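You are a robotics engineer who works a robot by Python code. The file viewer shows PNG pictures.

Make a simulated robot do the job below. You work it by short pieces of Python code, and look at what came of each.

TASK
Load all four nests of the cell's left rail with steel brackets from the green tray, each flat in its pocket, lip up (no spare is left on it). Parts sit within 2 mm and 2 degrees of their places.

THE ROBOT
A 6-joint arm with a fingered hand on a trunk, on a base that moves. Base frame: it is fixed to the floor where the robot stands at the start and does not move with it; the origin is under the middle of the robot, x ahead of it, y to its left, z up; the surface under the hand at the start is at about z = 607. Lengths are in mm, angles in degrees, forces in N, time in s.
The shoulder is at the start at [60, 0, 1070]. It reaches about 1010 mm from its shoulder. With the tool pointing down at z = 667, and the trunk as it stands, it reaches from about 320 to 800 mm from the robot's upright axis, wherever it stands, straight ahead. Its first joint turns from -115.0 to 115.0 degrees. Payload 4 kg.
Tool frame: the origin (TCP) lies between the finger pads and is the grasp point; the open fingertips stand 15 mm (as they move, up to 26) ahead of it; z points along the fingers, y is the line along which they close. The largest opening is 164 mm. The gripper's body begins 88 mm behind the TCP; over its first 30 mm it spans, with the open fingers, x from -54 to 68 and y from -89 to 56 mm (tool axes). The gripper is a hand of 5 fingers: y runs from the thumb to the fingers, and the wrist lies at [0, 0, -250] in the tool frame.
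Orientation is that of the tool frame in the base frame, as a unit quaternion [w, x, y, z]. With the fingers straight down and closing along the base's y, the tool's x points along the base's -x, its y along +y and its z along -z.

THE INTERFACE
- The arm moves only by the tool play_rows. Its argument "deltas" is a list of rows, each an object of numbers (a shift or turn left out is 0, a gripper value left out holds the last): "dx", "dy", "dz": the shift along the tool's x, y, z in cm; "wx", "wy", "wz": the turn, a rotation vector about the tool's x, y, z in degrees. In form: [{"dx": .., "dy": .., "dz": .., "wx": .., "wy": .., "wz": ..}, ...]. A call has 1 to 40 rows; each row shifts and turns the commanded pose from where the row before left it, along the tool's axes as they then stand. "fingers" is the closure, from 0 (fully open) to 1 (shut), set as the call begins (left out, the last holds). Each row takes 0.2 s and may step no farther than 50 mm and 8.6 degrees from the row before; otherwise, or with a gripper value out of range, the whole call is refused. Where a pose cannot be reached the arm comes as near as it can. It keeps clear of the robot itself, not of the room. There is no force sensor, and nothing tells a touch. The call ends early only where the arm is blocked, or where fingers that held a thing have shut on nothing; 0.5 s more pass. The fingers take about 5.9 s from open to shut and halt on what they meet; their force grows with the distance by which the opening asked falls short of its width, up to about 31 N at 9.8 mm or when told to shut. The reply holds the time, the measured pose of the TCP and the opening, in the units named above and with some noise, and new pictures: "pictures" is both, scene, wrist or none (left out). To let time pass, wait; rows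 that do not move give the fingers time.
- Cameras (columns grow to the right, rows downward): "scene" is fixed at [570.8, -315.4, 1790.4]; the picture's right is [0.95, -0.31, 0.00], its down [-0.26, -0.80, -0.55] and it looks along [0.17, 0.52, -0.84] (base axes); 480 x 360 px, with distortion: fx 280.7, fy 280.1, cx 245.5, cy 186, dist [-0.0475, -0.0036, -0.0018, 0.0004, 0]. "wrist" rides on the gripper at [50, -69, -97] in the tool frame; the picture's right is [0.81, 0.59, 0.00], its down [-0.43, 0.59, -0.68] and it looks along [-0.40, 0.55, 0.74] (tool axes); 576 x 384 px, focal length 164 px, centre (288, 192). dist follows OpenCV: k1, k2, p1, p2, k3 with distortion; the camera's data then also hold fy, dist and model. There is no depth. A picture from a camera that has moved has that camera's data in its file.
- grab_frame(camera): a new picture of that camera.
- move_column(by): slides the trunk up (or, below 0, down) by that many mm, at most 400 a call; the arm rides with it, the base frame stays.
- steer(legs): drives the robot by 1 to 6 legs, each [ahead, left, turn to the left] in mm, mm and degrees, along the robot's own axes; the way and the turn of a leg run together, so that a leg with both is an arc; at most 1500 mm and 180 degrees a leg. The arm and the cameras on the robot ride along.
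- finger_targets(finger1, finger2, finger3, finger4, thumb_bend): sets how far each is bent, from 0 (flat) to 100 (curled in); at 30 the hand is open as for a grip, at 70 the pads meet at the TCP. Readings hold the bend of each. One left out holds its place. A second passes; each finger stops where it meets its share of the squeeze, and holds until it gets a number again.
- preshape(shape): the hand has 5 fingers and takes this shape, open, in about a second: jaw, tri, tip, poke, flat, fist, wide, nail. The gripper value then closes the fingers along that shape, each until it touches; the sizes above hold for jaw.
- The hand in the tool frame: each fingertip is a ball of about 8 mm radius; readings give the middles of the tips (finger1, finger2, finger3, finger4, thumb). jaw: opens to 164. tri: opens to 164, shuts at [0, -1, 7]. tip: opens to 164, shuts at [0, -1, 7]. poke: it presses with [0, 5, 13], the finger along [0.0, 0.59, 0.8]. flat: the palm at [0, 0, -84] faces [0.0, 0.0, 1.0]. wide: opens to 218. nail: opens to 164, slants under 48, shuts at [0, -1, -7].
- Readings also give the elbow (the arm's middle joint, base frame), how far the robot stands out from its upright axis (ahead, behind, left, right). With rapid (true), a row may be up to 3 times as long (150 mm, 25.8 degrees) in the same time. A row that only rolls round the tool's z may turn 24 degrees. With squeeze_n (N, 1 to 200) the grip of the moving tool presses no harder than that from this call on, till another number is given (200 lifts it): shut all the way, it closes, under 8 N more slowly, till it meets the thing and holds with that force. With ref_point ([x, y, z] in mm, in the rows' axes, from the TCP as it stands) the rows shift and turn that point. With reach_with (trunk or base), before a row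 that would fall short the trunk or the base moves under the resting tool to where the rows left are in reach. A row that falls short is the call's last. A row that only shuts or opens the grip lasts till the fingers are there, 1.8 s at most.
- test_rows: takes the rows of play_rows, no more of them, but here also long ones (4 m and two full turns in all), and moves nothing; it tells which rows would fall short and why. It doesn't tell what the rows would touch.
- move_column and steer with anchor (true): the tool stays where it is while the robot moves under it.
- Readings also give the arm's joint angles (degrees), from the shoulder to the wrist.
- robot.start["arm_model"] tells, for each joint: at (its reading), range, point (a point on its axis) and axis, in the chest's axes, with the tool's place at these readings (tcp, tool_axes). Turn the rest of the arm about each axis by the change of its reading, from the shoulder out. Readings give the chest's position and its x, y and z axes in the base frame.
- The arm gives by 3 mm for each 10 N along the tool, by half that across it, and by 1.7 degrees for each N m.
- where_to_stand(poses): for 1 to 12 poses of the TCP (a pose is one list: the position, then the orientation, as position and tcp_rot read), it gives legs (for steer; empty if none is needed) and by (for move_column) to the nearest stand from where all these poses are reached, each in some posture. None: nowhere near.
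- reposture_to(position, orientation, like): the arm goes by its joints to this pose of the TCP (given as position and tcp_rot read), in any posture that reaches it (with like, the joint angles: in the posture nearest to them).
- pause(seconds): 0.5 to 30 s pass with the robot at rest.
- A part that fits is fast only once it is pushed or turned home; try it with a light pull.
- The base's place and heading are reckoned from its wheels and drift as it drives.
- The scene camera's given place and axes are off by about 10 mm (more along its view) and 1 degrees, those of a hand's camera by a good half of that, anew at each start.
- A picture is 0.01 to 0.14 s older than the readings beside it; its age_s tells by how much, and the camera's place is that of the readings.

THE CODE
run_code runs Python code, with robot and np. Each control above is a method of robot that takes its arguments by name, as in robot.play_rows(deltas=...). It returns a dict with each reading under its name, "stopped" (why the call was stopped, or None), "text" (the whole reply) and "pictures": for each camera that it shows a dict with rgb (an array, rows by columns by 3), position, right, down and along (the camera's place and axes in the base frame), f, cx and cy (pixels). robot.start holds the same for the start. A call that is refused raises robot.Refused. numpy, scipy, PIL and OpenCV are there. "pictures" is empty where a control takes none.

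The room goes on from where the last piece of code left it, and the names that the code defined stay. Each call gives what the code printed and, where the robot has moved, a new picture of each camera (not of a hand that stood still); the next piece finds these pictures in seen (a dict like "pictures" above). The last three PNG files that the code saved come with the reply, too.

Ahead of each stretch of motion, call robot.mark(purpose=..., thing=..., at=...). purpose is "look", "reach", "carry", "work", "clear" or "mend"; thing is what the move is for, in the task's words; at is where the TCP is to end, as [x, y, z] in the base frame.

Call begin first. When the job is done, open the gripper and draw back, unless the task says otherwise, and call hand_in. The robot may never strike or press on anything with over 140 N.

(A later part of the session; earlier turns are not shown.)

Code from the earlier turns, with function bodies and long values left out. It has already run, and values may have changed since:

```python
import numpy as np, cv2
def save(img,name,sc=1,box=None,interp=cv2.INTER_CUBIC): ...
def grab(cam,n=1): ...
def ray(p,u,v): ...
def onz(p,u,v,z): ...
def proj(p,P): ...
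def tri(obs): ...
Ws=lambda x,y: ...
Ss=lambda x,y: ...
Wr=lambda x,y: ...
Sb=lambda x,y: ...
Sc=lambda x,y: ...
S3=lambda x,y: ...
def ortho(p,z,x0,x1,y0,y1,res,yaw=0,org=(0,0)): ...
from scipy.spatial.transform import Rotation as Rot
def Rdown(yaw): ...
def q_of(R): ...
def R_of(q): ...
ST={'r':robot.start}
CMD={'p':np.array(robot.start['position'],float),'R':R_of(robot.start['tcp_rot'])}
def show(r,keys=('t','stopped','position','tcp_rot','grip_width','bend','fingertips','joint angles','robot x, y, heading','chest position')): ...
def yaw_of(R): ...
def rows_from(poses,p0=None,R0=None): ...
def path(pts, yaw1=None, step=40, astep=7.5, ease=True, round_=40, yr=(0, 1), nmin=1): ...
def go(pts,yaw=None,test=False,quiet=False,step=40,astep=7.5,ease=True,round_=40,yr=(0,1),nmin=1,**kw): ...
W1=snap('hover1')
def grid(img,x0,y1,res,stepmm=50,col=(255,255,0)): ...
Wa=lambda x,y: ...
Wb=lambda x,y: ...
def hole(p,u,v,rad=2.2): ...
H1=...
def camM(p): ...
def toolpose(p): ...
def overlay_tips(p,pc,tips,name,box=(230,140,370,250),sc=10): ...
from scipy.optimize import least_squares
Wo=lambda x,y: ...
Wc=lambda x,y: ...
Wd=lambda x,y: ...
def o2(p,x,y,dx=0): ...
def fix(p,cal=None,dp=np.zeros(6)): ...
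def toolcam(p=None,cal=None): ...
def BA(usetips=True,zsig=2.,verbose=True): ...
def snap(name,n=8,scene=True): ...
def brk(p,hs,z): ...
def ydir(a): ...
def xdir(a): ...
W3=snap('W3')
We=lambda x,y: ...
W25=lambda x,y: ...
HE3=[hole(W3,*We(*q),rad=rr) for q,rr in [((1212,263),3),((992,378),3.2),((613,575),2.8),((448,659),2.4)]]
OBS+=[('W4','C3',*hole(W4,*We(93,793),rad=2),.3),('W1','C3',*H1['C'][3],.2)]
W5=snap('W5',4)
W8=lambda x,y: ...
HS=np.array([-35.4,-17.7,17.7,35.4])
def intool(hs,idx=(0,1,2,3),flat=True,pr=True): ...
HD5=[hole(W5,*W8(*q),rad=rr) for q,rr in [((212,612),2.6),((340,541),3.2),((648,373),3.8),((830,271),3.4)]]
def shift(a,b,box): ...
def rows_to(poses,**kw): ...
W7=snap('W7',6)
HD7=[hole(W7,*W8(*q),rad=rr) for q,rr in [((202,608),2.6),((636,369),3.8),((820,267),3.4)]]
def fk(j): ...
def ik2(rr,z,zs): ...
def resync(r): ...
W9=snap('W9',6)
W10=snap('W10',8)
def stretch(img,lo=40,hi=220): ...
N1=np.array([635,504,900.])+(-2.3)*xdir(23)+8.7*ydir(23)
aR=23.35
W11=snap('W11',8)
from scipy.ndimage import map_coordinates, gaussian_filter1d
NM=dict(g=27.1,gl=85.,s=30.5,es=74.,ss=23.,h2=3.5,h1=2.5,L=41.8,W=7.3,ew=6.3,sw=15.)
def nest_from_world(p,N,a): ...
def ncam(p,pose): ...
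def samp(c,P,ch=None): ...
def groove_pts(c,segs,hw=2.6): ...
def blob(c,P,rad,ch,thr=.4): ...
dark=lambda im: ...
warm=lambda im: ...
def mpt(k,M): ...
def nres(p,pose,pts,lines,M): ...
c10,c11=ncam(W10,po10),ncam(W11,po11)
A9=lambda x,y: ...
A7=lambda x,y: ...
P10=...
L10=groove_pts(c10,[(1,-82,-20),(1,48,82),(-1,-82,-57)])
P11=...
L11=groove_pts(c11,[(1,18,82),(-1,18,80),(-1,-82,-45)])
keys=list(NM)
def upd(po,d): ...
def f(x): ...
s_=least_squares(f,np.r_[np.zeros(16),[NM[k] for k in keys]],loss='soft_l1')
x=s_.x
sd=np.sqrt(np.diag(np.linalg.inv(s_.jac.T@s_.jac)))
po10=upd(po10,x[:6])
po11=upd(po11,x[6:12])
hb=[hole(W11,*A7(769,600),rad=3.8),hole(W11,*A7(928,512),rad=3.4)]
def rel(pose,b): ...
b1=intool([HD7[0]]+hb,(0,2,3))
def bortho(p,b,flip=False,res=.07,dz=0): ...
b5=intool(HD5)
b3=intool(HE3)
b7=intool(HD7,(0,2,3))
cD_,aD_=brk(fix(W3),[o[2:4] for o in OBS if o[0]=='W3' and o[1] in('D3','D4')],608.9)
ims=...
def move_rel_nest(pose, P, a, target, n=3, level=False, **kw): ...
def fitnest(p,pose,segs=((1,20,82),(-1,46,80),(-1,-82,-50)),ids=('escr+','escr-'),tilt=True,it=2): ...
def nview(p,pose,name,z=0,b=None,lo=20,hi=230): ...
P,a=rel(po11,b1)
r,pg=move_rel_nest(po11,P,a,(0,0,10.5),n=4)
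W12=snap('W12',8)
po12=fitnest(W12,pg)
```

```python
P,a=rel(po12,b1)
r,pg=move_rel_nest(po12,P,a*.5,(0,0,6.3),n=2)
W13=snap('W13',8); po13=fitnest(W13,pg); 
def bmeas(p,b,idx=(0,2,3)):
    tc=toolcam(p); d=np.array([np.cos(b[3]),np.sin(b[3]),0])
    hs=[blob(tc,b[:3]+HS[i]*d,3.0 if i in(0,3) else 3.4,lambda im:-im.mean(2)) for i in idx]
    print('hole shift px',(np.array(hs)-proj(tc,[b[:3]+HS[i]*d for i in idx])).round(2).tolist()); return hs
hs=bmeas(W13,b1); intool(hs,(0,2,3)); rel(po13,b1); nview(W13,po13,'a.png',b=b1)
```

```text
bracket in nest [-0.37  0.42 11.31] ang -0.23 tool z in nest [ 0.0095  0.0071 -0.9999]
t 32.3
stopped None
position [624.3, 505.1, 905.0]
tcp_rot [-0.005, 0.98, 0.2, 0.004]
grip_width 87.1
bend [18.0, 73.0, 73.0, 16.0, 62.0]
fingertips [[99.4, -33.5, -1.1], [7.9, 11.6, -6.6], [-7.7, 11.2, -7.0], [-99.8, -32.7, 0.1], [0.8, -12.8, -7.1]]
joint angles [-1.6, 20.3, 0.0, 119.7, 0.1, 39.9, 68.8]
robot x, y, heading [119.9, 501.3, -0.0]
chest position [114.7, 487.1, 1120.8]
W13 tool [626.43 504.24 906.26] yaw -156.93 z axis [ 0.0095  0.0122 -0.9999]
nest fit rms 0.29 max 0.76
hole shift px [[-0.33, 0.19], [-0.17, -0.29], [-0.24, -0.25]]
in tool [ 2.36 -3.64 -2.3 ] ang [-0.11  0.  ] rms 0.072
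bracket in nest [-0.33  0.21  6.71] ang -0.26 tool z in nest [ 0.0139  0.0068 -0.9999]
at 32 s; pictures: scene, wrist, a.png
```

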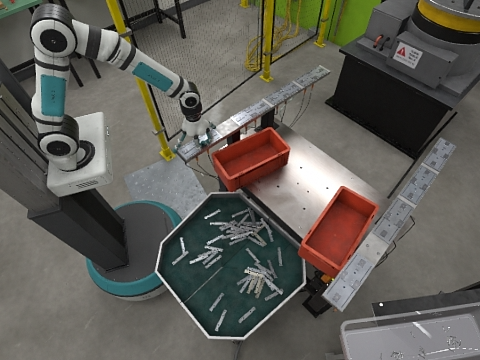

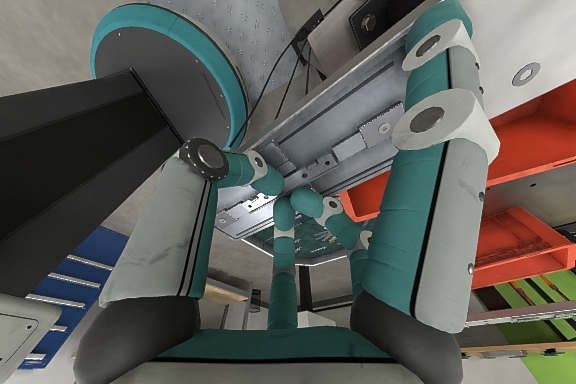

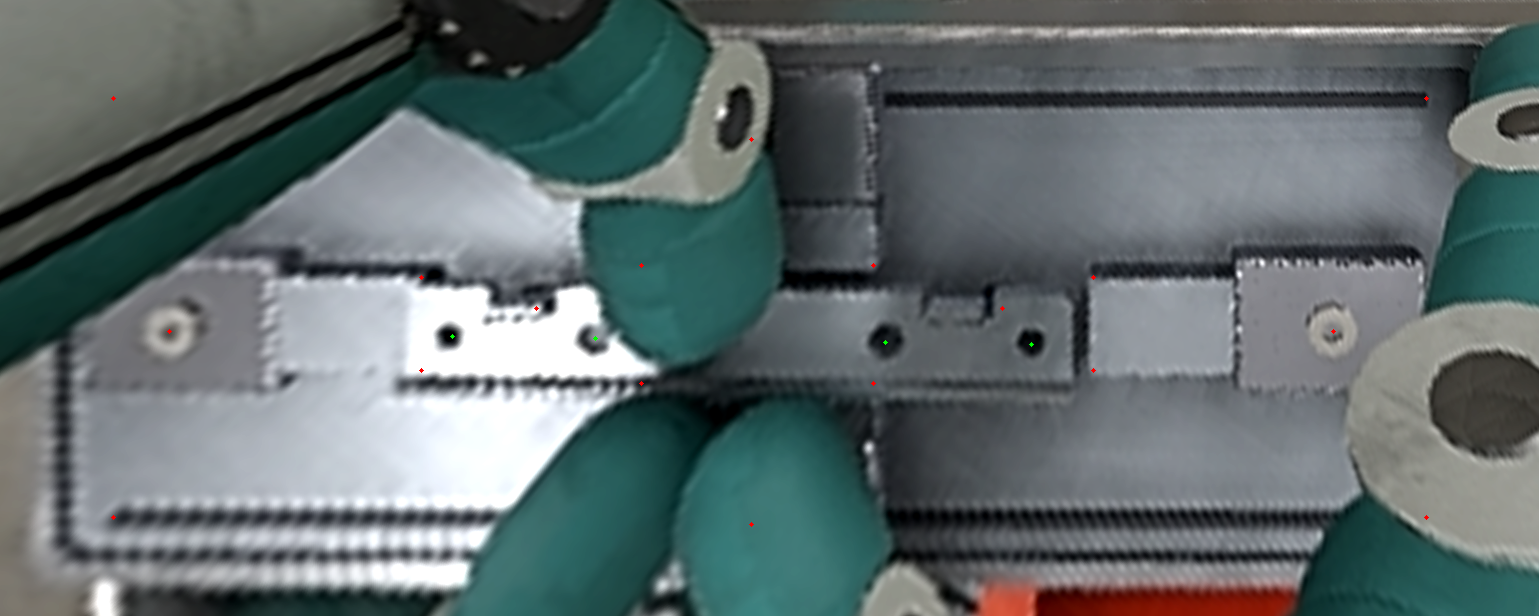

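```python
robot.mark(purpose='clear',thing='steel bracket in the first nest',at=[624,505,925])
r=robot.play_rows(deltas=[dict(dz=.06),{},{}],fingers=0.86); show(r); print(r['shape'])
W14=snap('W14',8); po14=fitnest(W14,po13); nview(W14,po14,'a.png'); save(stretch(W14['rgb'],20,230),'b.png',7,(195,90,415,270))
```

```text
t 34.2
stopped None
position [624.5, 505.1, 905.0]
tcp_rot [-0.003, 0.98, 0.2, 0.003]
grip_width 23.9
bend [14.0, 72.0, 72.0, 14.0, 59.0]
fingertips [[104.4, -33.9, -4.3], [11.0, 15.6, -8.8], [-10.8, 15.3, -8.3], [-104.0, -33.4, -4.4], [-0.1, -17.7, -9.6]]
joint angles [-1.8, 20.6, 0.0, 119.5, -0.1, 39.8, 69.0]
robot x, y, heading [119.9, 501.3, -0.0]
chest position [115.0, 486.9, 1120.7]
nail
W14 tool [627.21 503.25 904.8 ] yaw -156.83 z axis [ 0.0077  0.0085 -0.9999]
nest fit rms 0.35 max 0.85
at 34 s; pictures: scene, wrist, a.png, b.png
```

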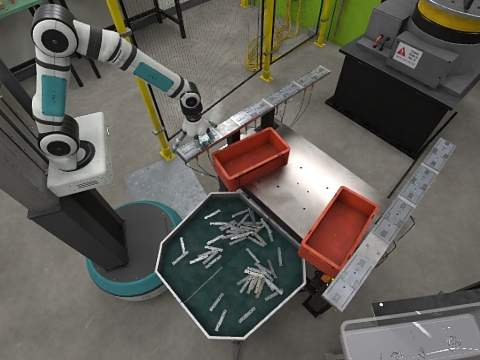

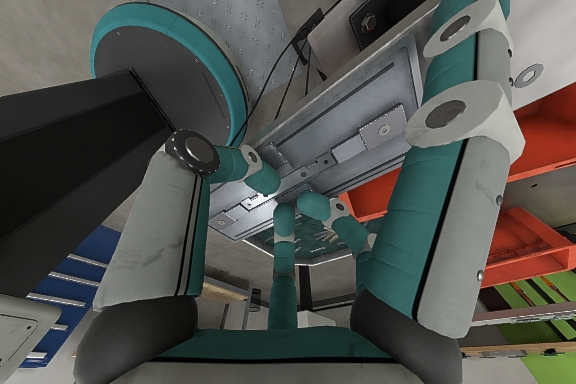

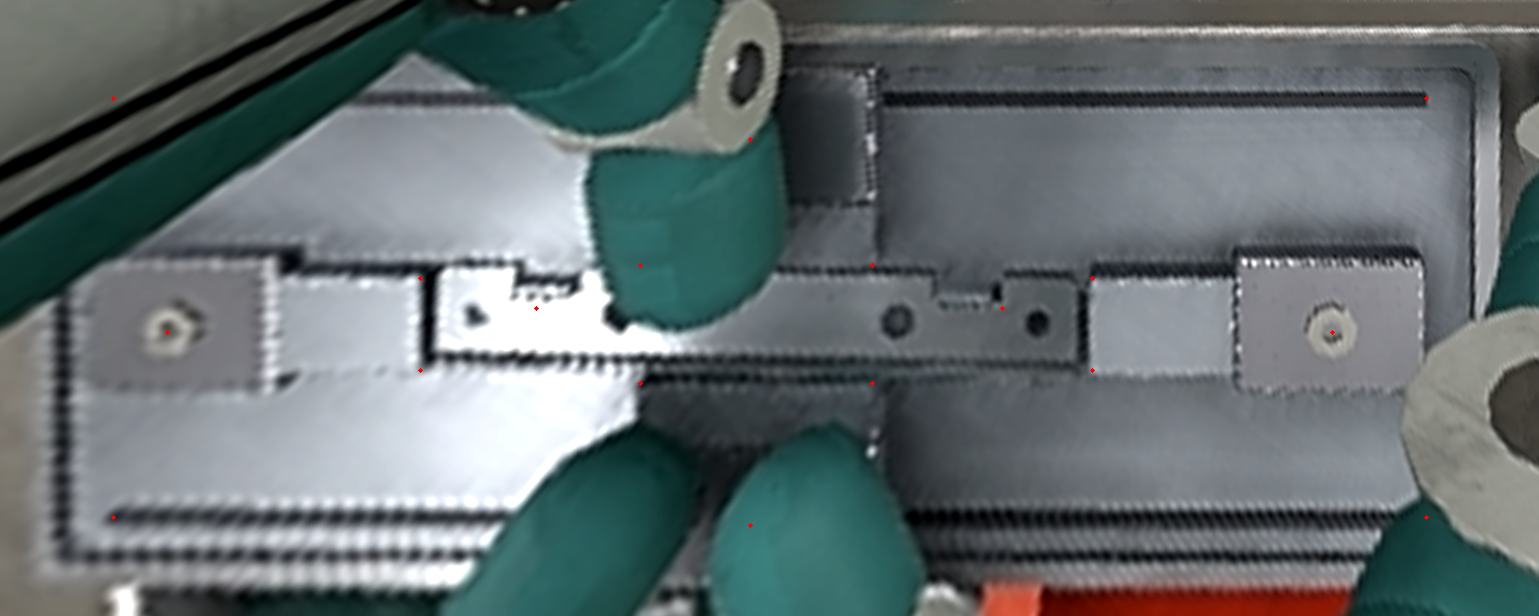

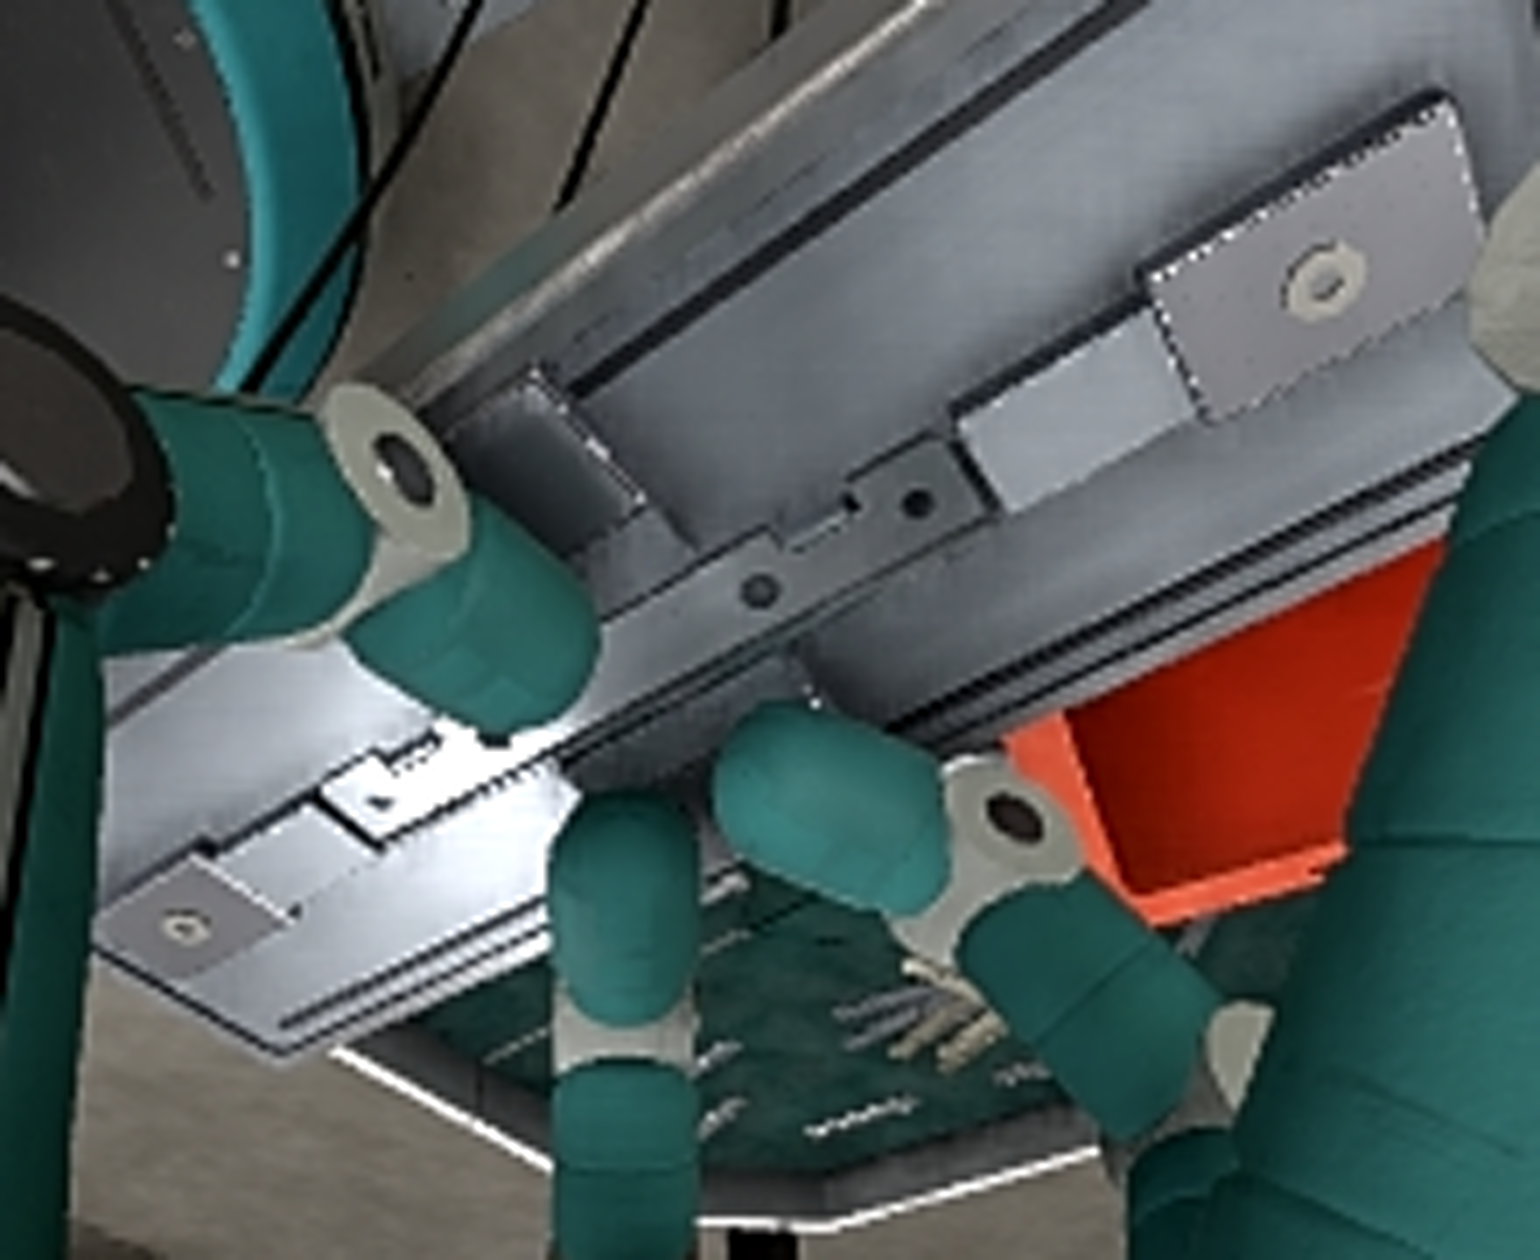

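```python
def seat(p,pose,idx=(0,2,3),guess=(0,0)):
    c=ncam(p,pose); hs=[blob(c,(HS[i]+guess[0],guess[1],1.),3.0 if i in(0,3) else 3.4,lambda im:-im.mean(2)) for i in idx]
    P=np.array([onz(c,*q,1.0) for q in hs]); d=P[-1]-P[0]
    print('holes',P[:,:2].round(2).tolist(),'centre',((P[0]+P[-1])/2)[:2].round(2),'len',np.linalg.norm(d).round(2),'ang',np.degrees(np.arctan2(d[1],d[0])).round(2)); return hs
hs14=seat(W14,po14)
save(np.hstack([grid(ortho(fix(W9),608.4,350,750,-200,300,0.5),350,300,.5,20),grid(ortho(fix(W10),608.4,350,750,-200,300,0.5),350,300,.5,20)]),'a.png')
for k in 'ABC': brk(fix(W1),H1[k],608.4)
for q in [(1132,0),(1205,433),(540,0),(200,385)]: print(q,onz(fix(W1),*S3(*q),607.3).round(0))
for q in [(1197,0),(1238,360),(445,0),(97,405)]: print(q,onz(fix(W1),*S3(*q),645.5).round(0))
```

```text
holes [[-37.41, -0.42], [16.93, -1.11], [34.95, -1.34]] centre [-1.23 -0.88] len 72.37 ang -0.73
centre [ 522.52 -132.38  608.4 ] len 70.96 ang 47.95
centre [ 624.69 -144.26  608.4 ] len 71.22 ang 23.1
centre [524.6 -61.8 608.4] len 71.25 ang 36.77
(1132, 0) [ 469. -174.  607.]
(1205, 433) [398. -26. 607.]
(540, 0) [ 648. -194.  607.]
(200, 385) [ 872. -100.  607.]
(1197, 0) [ 467. -169.  646.]
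(1238, 360) [421. -76. 646.]
(445, 0) [ 656. -190.  646.]
(97, 405) [ 868. -106.  646.]
at 34 s; pictures: a.png
```

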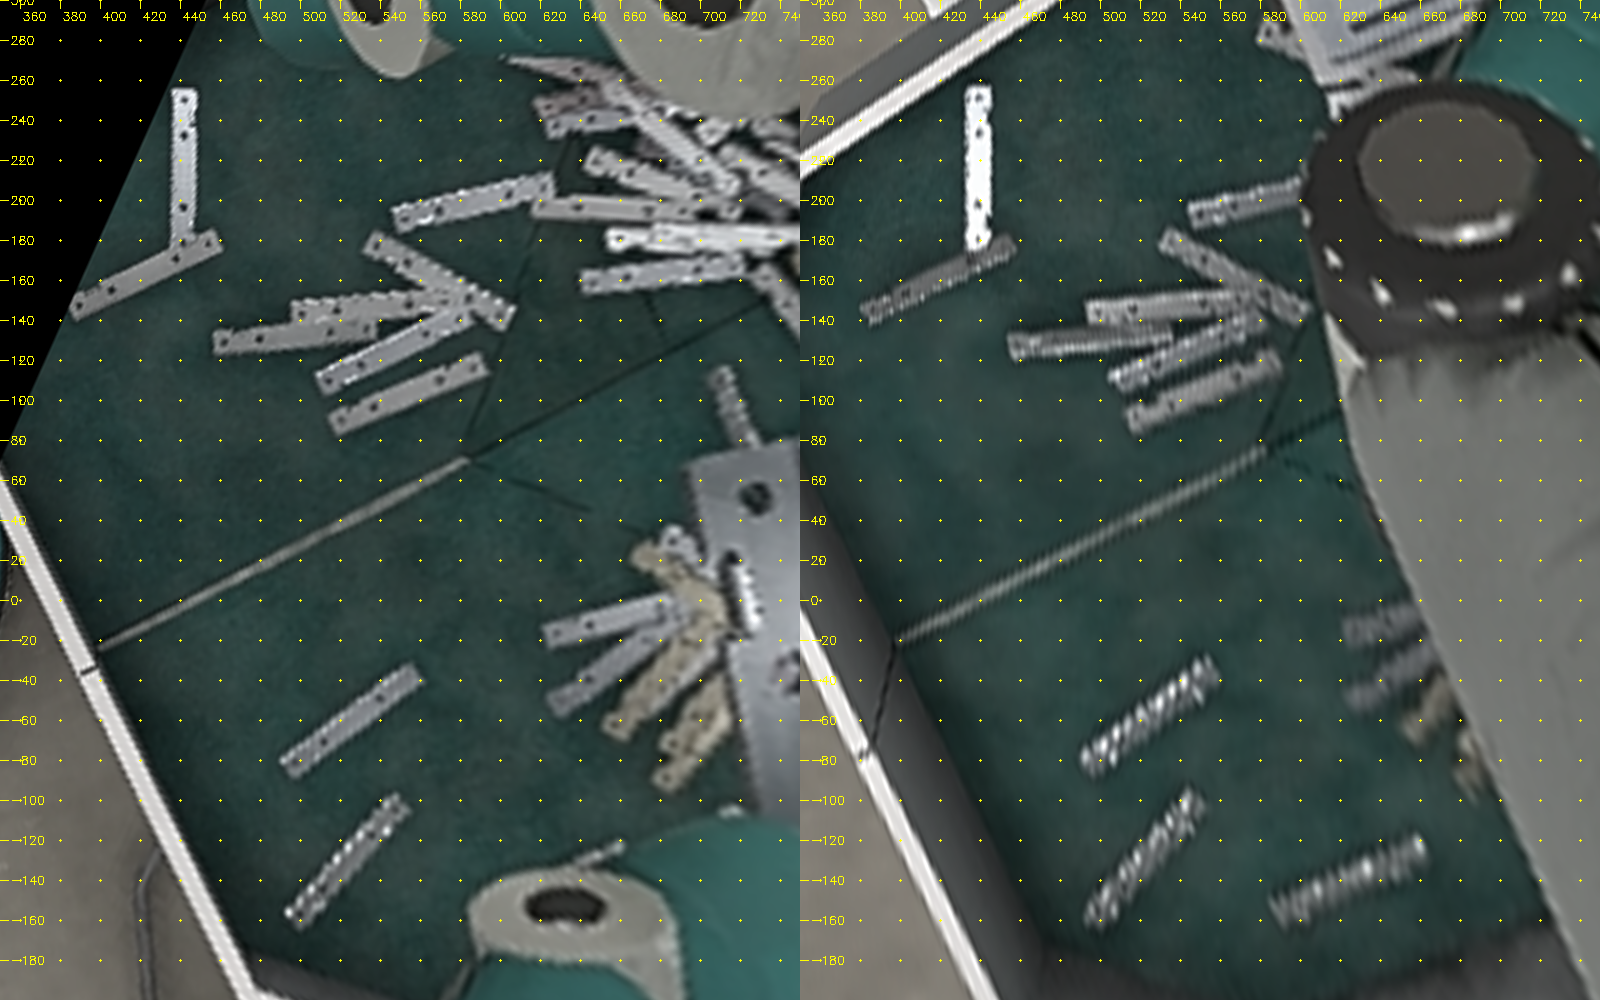

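```python
def sync(n=1):
    # take the measured pose (readings and camera data) as the base of the next rows
    r=ST['r']; CMD['p']=np.array(r['position'],float); CMD['R']=R_of(r['tcp_rot']); y=yaw_of(CMD['R']); CMD['yaw']=y+360*round((CMD['yaw']-y)/360)
sync()
p0=CMD['p'].copy(); g=p0-50*xdir(aR)-25*ydir(aR)+[0,0,50]
robot.mark(purpose='clear',thing='steel bracket in the first nest',at=[float(v) for v in g])
r=go([p0+[0,0,35],g],CMD['yaw']-8,step=25,round_=25,yr=(.4,1))
W15=snap('W15',8); save(stretch(W15['rgb'],20,230),'b.png',6,(175,30,435,250))
def carry_pose(pa,po,pb):
    ta,Ra=toolpose(pa); tb,Rb=toolpose(pb); return Rb.inv().apply(ta+Ra.apply(po[0])-tb),Rb.inv()*Ra*po[1]
pg=carry_pose(W14,po14,W15); nview(W15,pg,'a.png')
```

```text
t 35.9
stopped None
position [588.7, 461.8, 954.5]
tcp_rot [0.002, 0.991, 0.131, -0.001]
grip_width 24.0
bend [0.0, 71.0, 71.0, 0.0, 58.0]
fingertips [[111.9, -35.5, -10.1], [11.1, 15.9, -7.8], [-10.8, 16.3, -8.0], [-113.3, -36.9, -10.9], [0.0, -20.3, -8.0]]
joint angles [3.5, 10.5, 0.0, 124.5, -1.0, 45.3, 72.4]
robot x, y, heading [119.9, 501.3, -0.0]
chest position [114.7, 486.8, 1120.7]
rows 6 err [ 0.2 -0.5 -0.5] yaw -164.94
W15 tool [591.07 461.56 953.34] yaw -164.8 z axis [-0.001  -0.0032 -1.    ]
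at 36 s; pictures: scene, wrist, b.png, a.png
```

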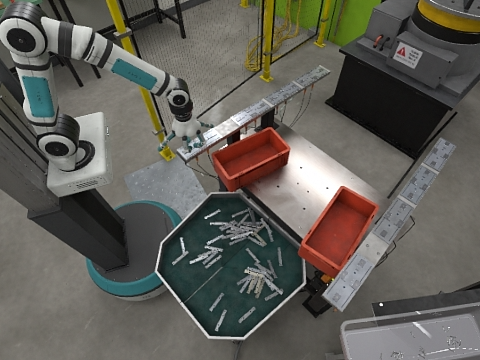

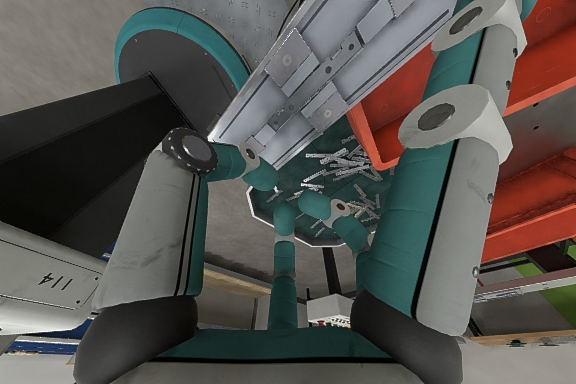

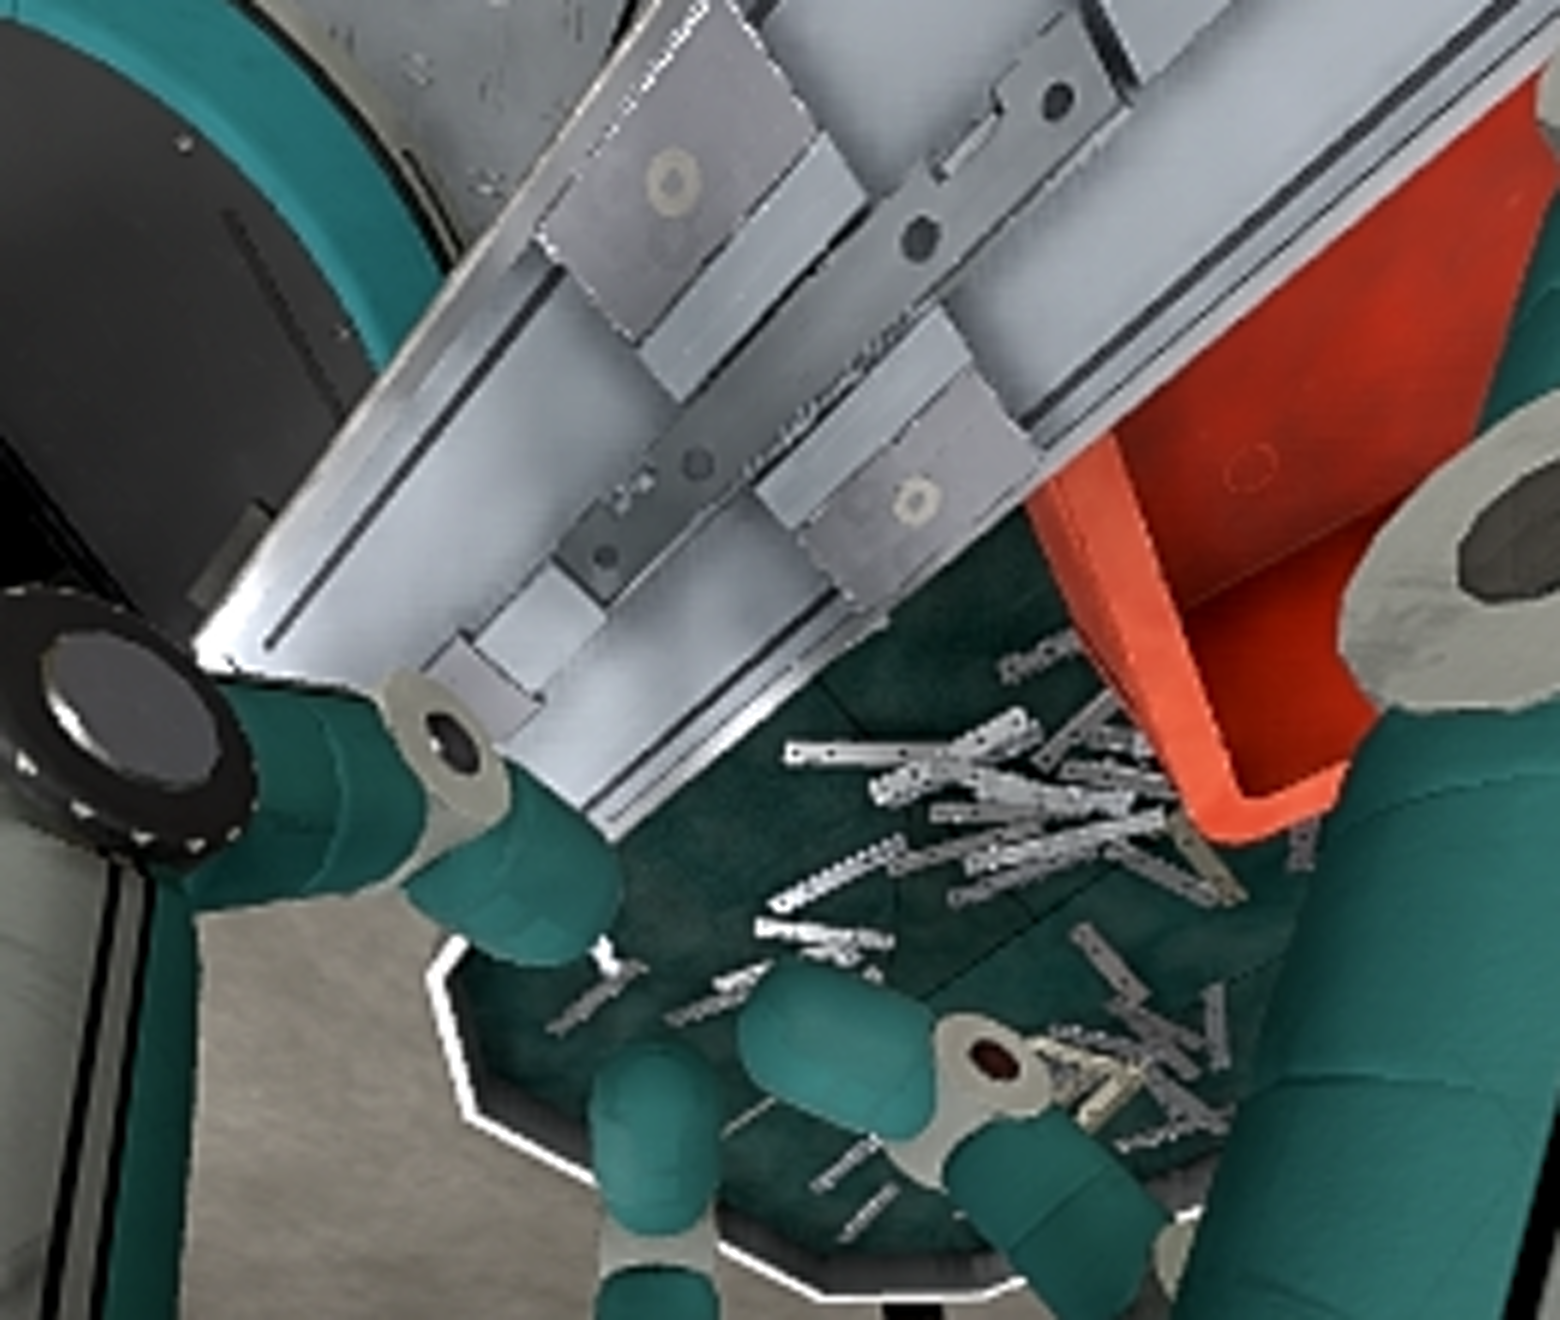

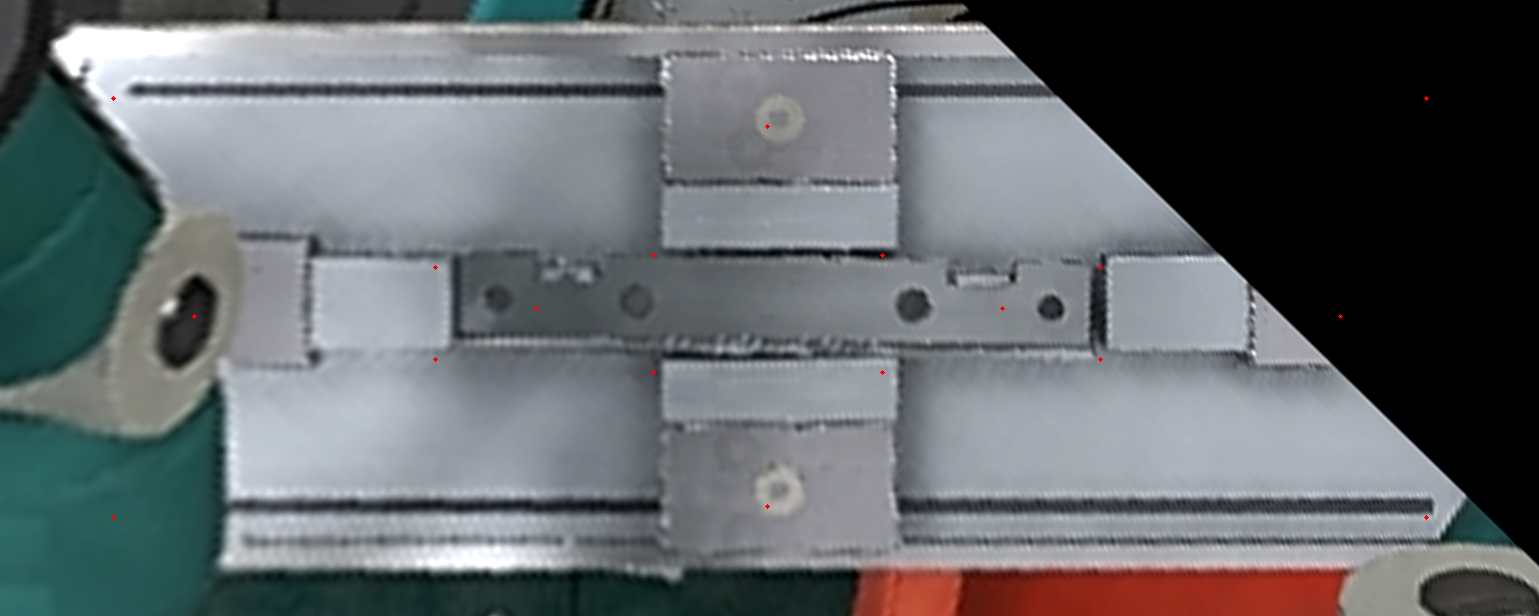

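```python
c=ncam(W15,pg); O=lambda x,y:tuple(proj(c,[-100+x*.13,40-y*.13,0])[0])
man=[('gL-',O(129,90),.3),('gR+',O(1434,506),.3),('sLt-',O(662,249),.3),('sLt+',O(898,249),.3),('sRt-',O(661,361),.3),('sRt+',O(897,361),.3),('eLt-',O(451,257),.3),('eRt-',O(451,348),.3),('eLt+',O(1106,256),.3),('eRt+',O(1106,351),.3)]
pg2=(pg[0]+pg[1].apply([1.6,1.4,0]),pg[1]); c=ncam(W15,pg2)
P15=man+[(k,blob(c,mpt(k,NM),5.5,warm),.15) for k in('sscr+','sscr-')]; L15=groove_pts(c,[(1,-80,-18),(1,18,34),(-1,-68,-18),(-1,18,82)])
hs15=seat(W15,pg2,(0,1,2,3))
c=ncam(W14,po14); P14=[(k,blob(c,mpt(k,NM),5.5,warm),.15) for k in('escr+','escr-')]; L14=groove_pts(c,((1,20,82),(-1,24,80),(-1,-82,-42),(1,-50,-34)))
P14+=[('gL+',O(1427,98),.3),('gR-',O(107,517),.4),('eLt+',O(1090,277),.3),('eRt+',O(1090,374),.3),('eLt-',O(421,277),.3),('eRt-',O(421,370),.3),('sLt+',O(877,267),.4),('sRt+',O(877,385),.4),('eLb+',O(1093,263),.3)]
VV=[(W10,po10,P10,L10,None),(W11,po11,P11,L11,None),(W14,po14,P14,L14,(hs14,(0,2,3))),(W15,pg2,P15,L15,(hs15,(0,1,2,3)))]
nk=len(keys)
def f(x):
    M=dict(zip(keys,x[:nk])); B=x[nk:nk+5]; N=x[nk+5:nk+9]; R=[]
    for i,(p,po,P,L,H) in enumerate(VV):
        q=upd(po,x[nk+9+6*i:nk+15+6*i]); R.append(nres(p,q,P,L,M)); w=nest_from_world(p,N1+N[:3],aR+N[3])
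        R+=[(q[0]-w[0])/1.0,(w[1].inv()*q[1]).as_rotvec(degrees=True)/.2]
        if H: R.append(((proj(ncam(p,q),B[:3]+HS[list(H[1])][:,None]*np.array([1,B[3],B[4]]))-np.array(H[0]))/.15).ravel())
    return np.concatenate(R)
s_=least_squares(f,np.r_[[NM[k] for k in keys],np.zeros(9+24)],loss='soft_l1'); x=s_.x; sd=np.sqrt(np.diag(np.linalg.inv(s_.jac.T@s_.jac)))
print({k:(float(round(v,2)),float(round(e,2))) for k,v,e in zip(keys,x,sd)},np.sqrt(np.mean(s_.fun**2)))
print('bracket',x[nk:nk+3].round(2),np.degrees(x[nk+3:nk+5]).round(2),'sd',sd[nk:nk+3].round(2),np.degrees(sd[nk+3:nk+5]).round(2),'nest',(N1+x[nk+5:nk+8]).round(1),aR+x[nk+8])
NM.update(dict(zip(keys,x[:nk]))); N1w=N1+x[nk+5:nk+8]; aR=aR+x[nk+8]
rel(fitnest(W13,po13),b1)
```

```text
holes [[-36.62, -0.04], [-18.76, -0.34], [17.0, -0.89], [34.8, -1.21]] centre [-0.91 -0.63] len 71.43 ang -0.94
{'g': (26.95, 0.08), 'gl': (84.64, 0.23), 's': (30.05, 0.17), 'es': (71.31, 0.2), 'ss': (23.45, 0.1), 'h2': (4.7, 0.13), 'h1': (3.4, 0.17), 'L': (41.54, 0.13), 'W': (7.16, 0.12), 'ew': (5.88, 0.08), 'sw': (14.91, 0.12)} 0.6109582227057675
bracket [-0.72 -0.33  1.85] [-0.95 -0.31] sd [0.08 0.09 0.22] [0.14 0.29] nest [628.4 508.5 902. ] 23.357149491301694
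nest fit rms 0.29 max 0.74
bracket in nest [-0.81 -0.46  5.63] ang -0.29 tool z in nest [ 0.0132  0.0072 -0.9999]
at 36 s; pictures: none, as the robot has not moved
```

```python
cC=np.array([523.6,-59,608.4]); aC=36.8; yC=-311.
g=cC+7*xdir(aC)+1.5*ydir(aC); g[2]=662
robot.mark(purpose='reach',thing='second steel bracket in the green tray',at=[float(g[0]),float(g[1]),607])
pts=[(545,300,945),(g[0],g[1]+10,730),g]
go(pts,yC,step=42,astep=8.3,round_=120,yr=(0,.95),test=True)
```

```text
21 every row is in reach
fingertips at the last pose, as now bent (base frame): [[483.0, -162.0, 673.0], [510.0, -51.0, 671.0], [524.0, -35.0, 671.0], [631.0, 8.0, 673.0], [544.0, -67.0, 671.0]]
at 36 s; pictures: scene, wrist
```

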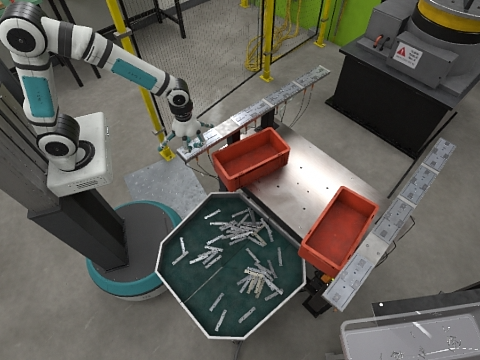

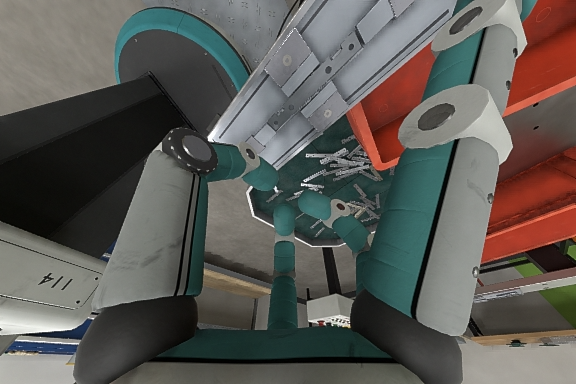

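```python
r=go(pts,yC,step=42,astep=8.3,round_=120,yr=(0,.95),fingers=0.83)
W16=snap('W16',8); save(W16['rgb'],'b.png',2.5); save(grid(ortho(fix(W16),608.4,420,700,-200,40,0.22),420,40,.22,20),'a.png')
```

```text
t 41.0
stopped None
position [529.1, -53.2, 663.2]
tcp_rot [-0.001, -0.417, 0.909, 0.002]
grip_width 28.1
bend [0.0, 69.0, 69.0, 0.0, 57.0]
fingertips [[111.9, -35.5, -10.1], [13.3, 17.7, -8.3], [-12.6, 17.9, -8.1], [-113.3, -36.9, -10.9], [0.0, -22.2, -8.1]]
joint angles [57.0, 72.2, 0.0, 65.9, -1.1, 41.7, 164.7]
robot x, y, heading [119.9, 501.3, -0.0]
chest position [114.4, 484.4, 1120.3]
rows 21 err [0.8 0.4 1.2] yaw 49.29
W16 tool [527.29 -52.94 662.35] yaw 49.4 z axis [-0.0034  0.0015 -1.    ]
at 41 s; pictures: scene, wrist, b.png, a.png
```

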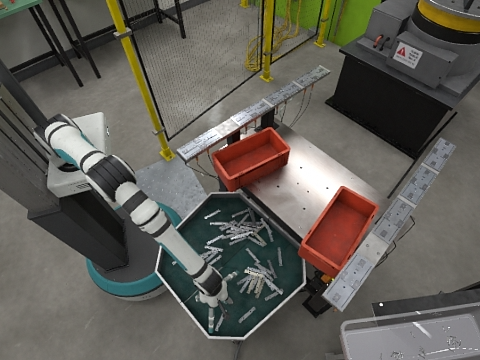

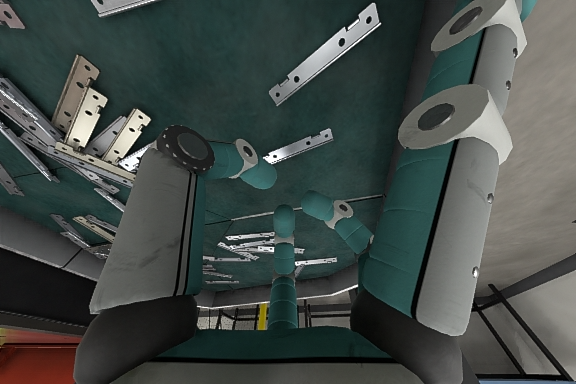

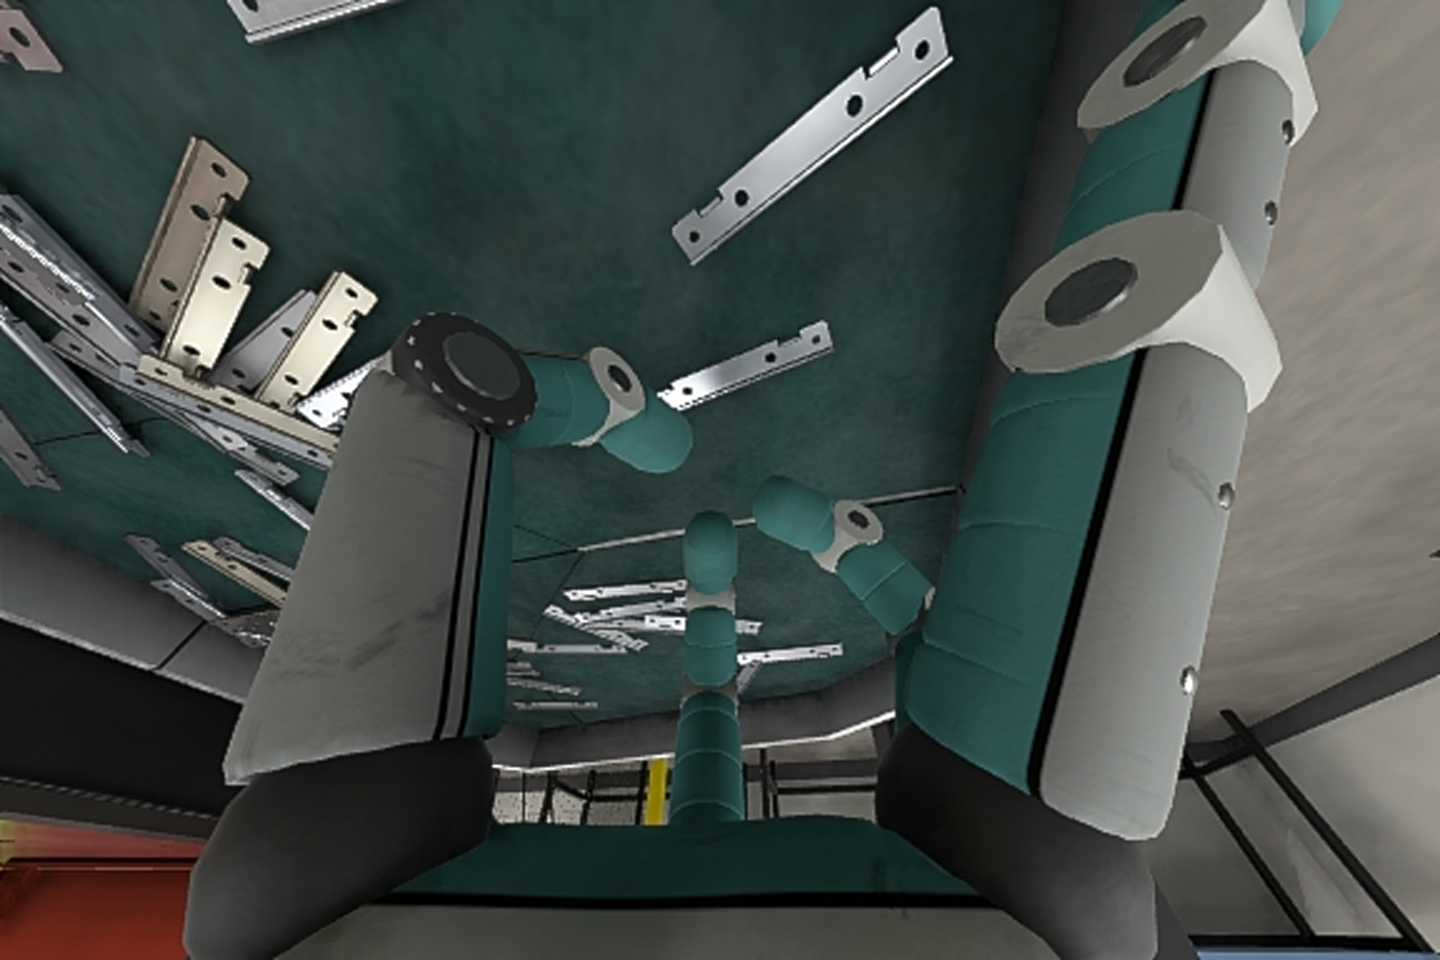

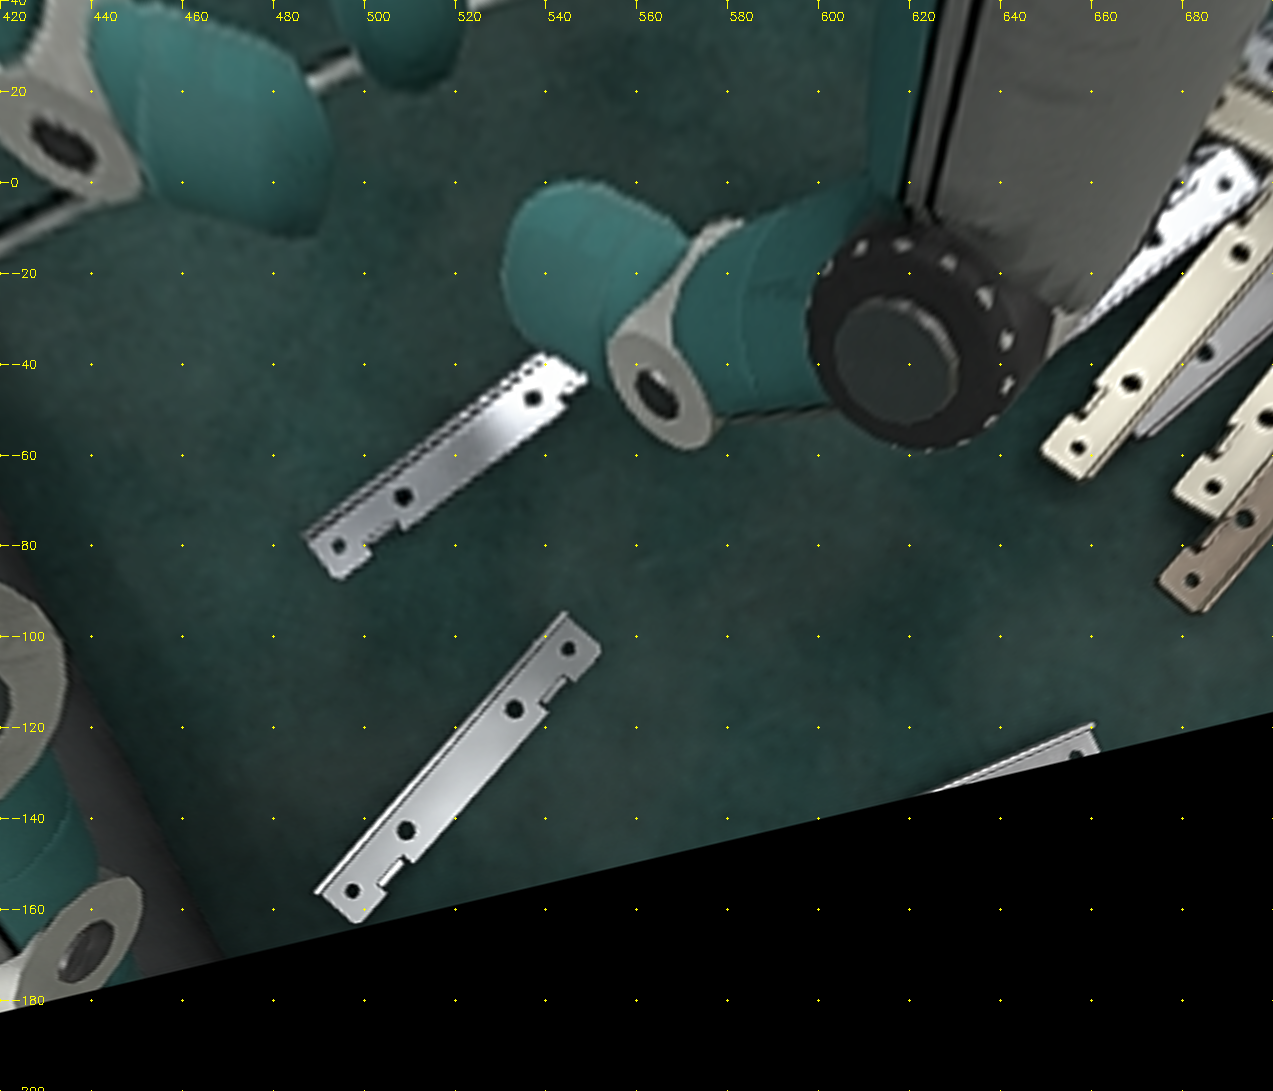

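```python
gray=lambda im:-im.mean(2)
def holes_w(p,c,a,idx,z=608.4):
    pc=fix(p); return [blob(pc,np.r_[(np.array(c)+HS[i]*xdir(a))[:2],z],3.2 if i in(0,3) else 3.6,gray) for i in idx]
hC=holes_w(W16,(523,-58.3,0),37,(0,1,2)); hA=holes_w(W16,(521.2,-129.4,0),48.2,(0,1,2,3))
bC=intool(hC,(3,2,1)); bA=intool(hA,(3,2,1,0))
def move_tool(d,wz=0,n=4,**kw):
    d=np.array(d,float); u=np.arange(1,n+1)/n; fr=np.diff(np.r_[0,1-(1-u)**3]); fz=np.diff(np.r_[0,1-(1-u)**1.6]); rows=[]; done=0
    for i in range(n):
        v=Rot.from_euler('z',-done,degrees=True).apply([d[0]*fr[i],d[1]*fr[i],d[2]*fz[i]])/10; done+=wz*fr[i]
        rows.append(dict(dx=float(v[0]),dy=float(v[1]),dz=float(v[2]),wz=float(wz*fr[i])))
    r=robot.play_rows(deltas=rows,**kw); show(r); CMD['yaw']-=wz; sync(); return r
dz=(bC[2]+bA[2])/2
tgt=bC[:2]-7*np.array([np.cos(bC[3]),np.sin(bC[3])])+[0,2.0]; print(tgt,dz)
r=move_tool([*tgt,dz+1.7],n=6)
W17=snap('W17',6); save(W17['rgb'],'a.png',8,(225,130,365,250))
```

```text
in tool [ 7.39 -1.12 52.39] ang [12.1  0. ] rms 0.013
in tool [ 61.8  -45.43  52.63] ang [1.11 0.  ] rms 0.038
[ 0.54334093 -0.58973669] 52.508598805880865
t 42.5
stopped None
position [529.6, -55.2, 607.3]
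tcp_rot [-0.001, -0.417, 0.909, 0.002]
grip_width 28.2
bend [0.0, 69.0, 69.0, 0.0, 57.0]
fingertips [[111.9, -35.5, -10.1], [13.3, 17.7, -8.3], [-12.6, 17.9, -8.1], [-113.3, -36.9, -10.9], [0.0, -22.2, -8.1]]
joint angles [57.2, 80.2, 0.0, 58.9, -1.1, 40.7, 164.6]
robot x, y, heading [119.9, 501.3, -0.0]
chest position [114.5, 484.3, 1120.3]
W17 tool [528.57 -54.6  607.58] yaw 49.31 z axis [-3.9e-03  5.0e-04 -1.0e+00]
at 43 s; pictures: scene, wrist, a.png
```

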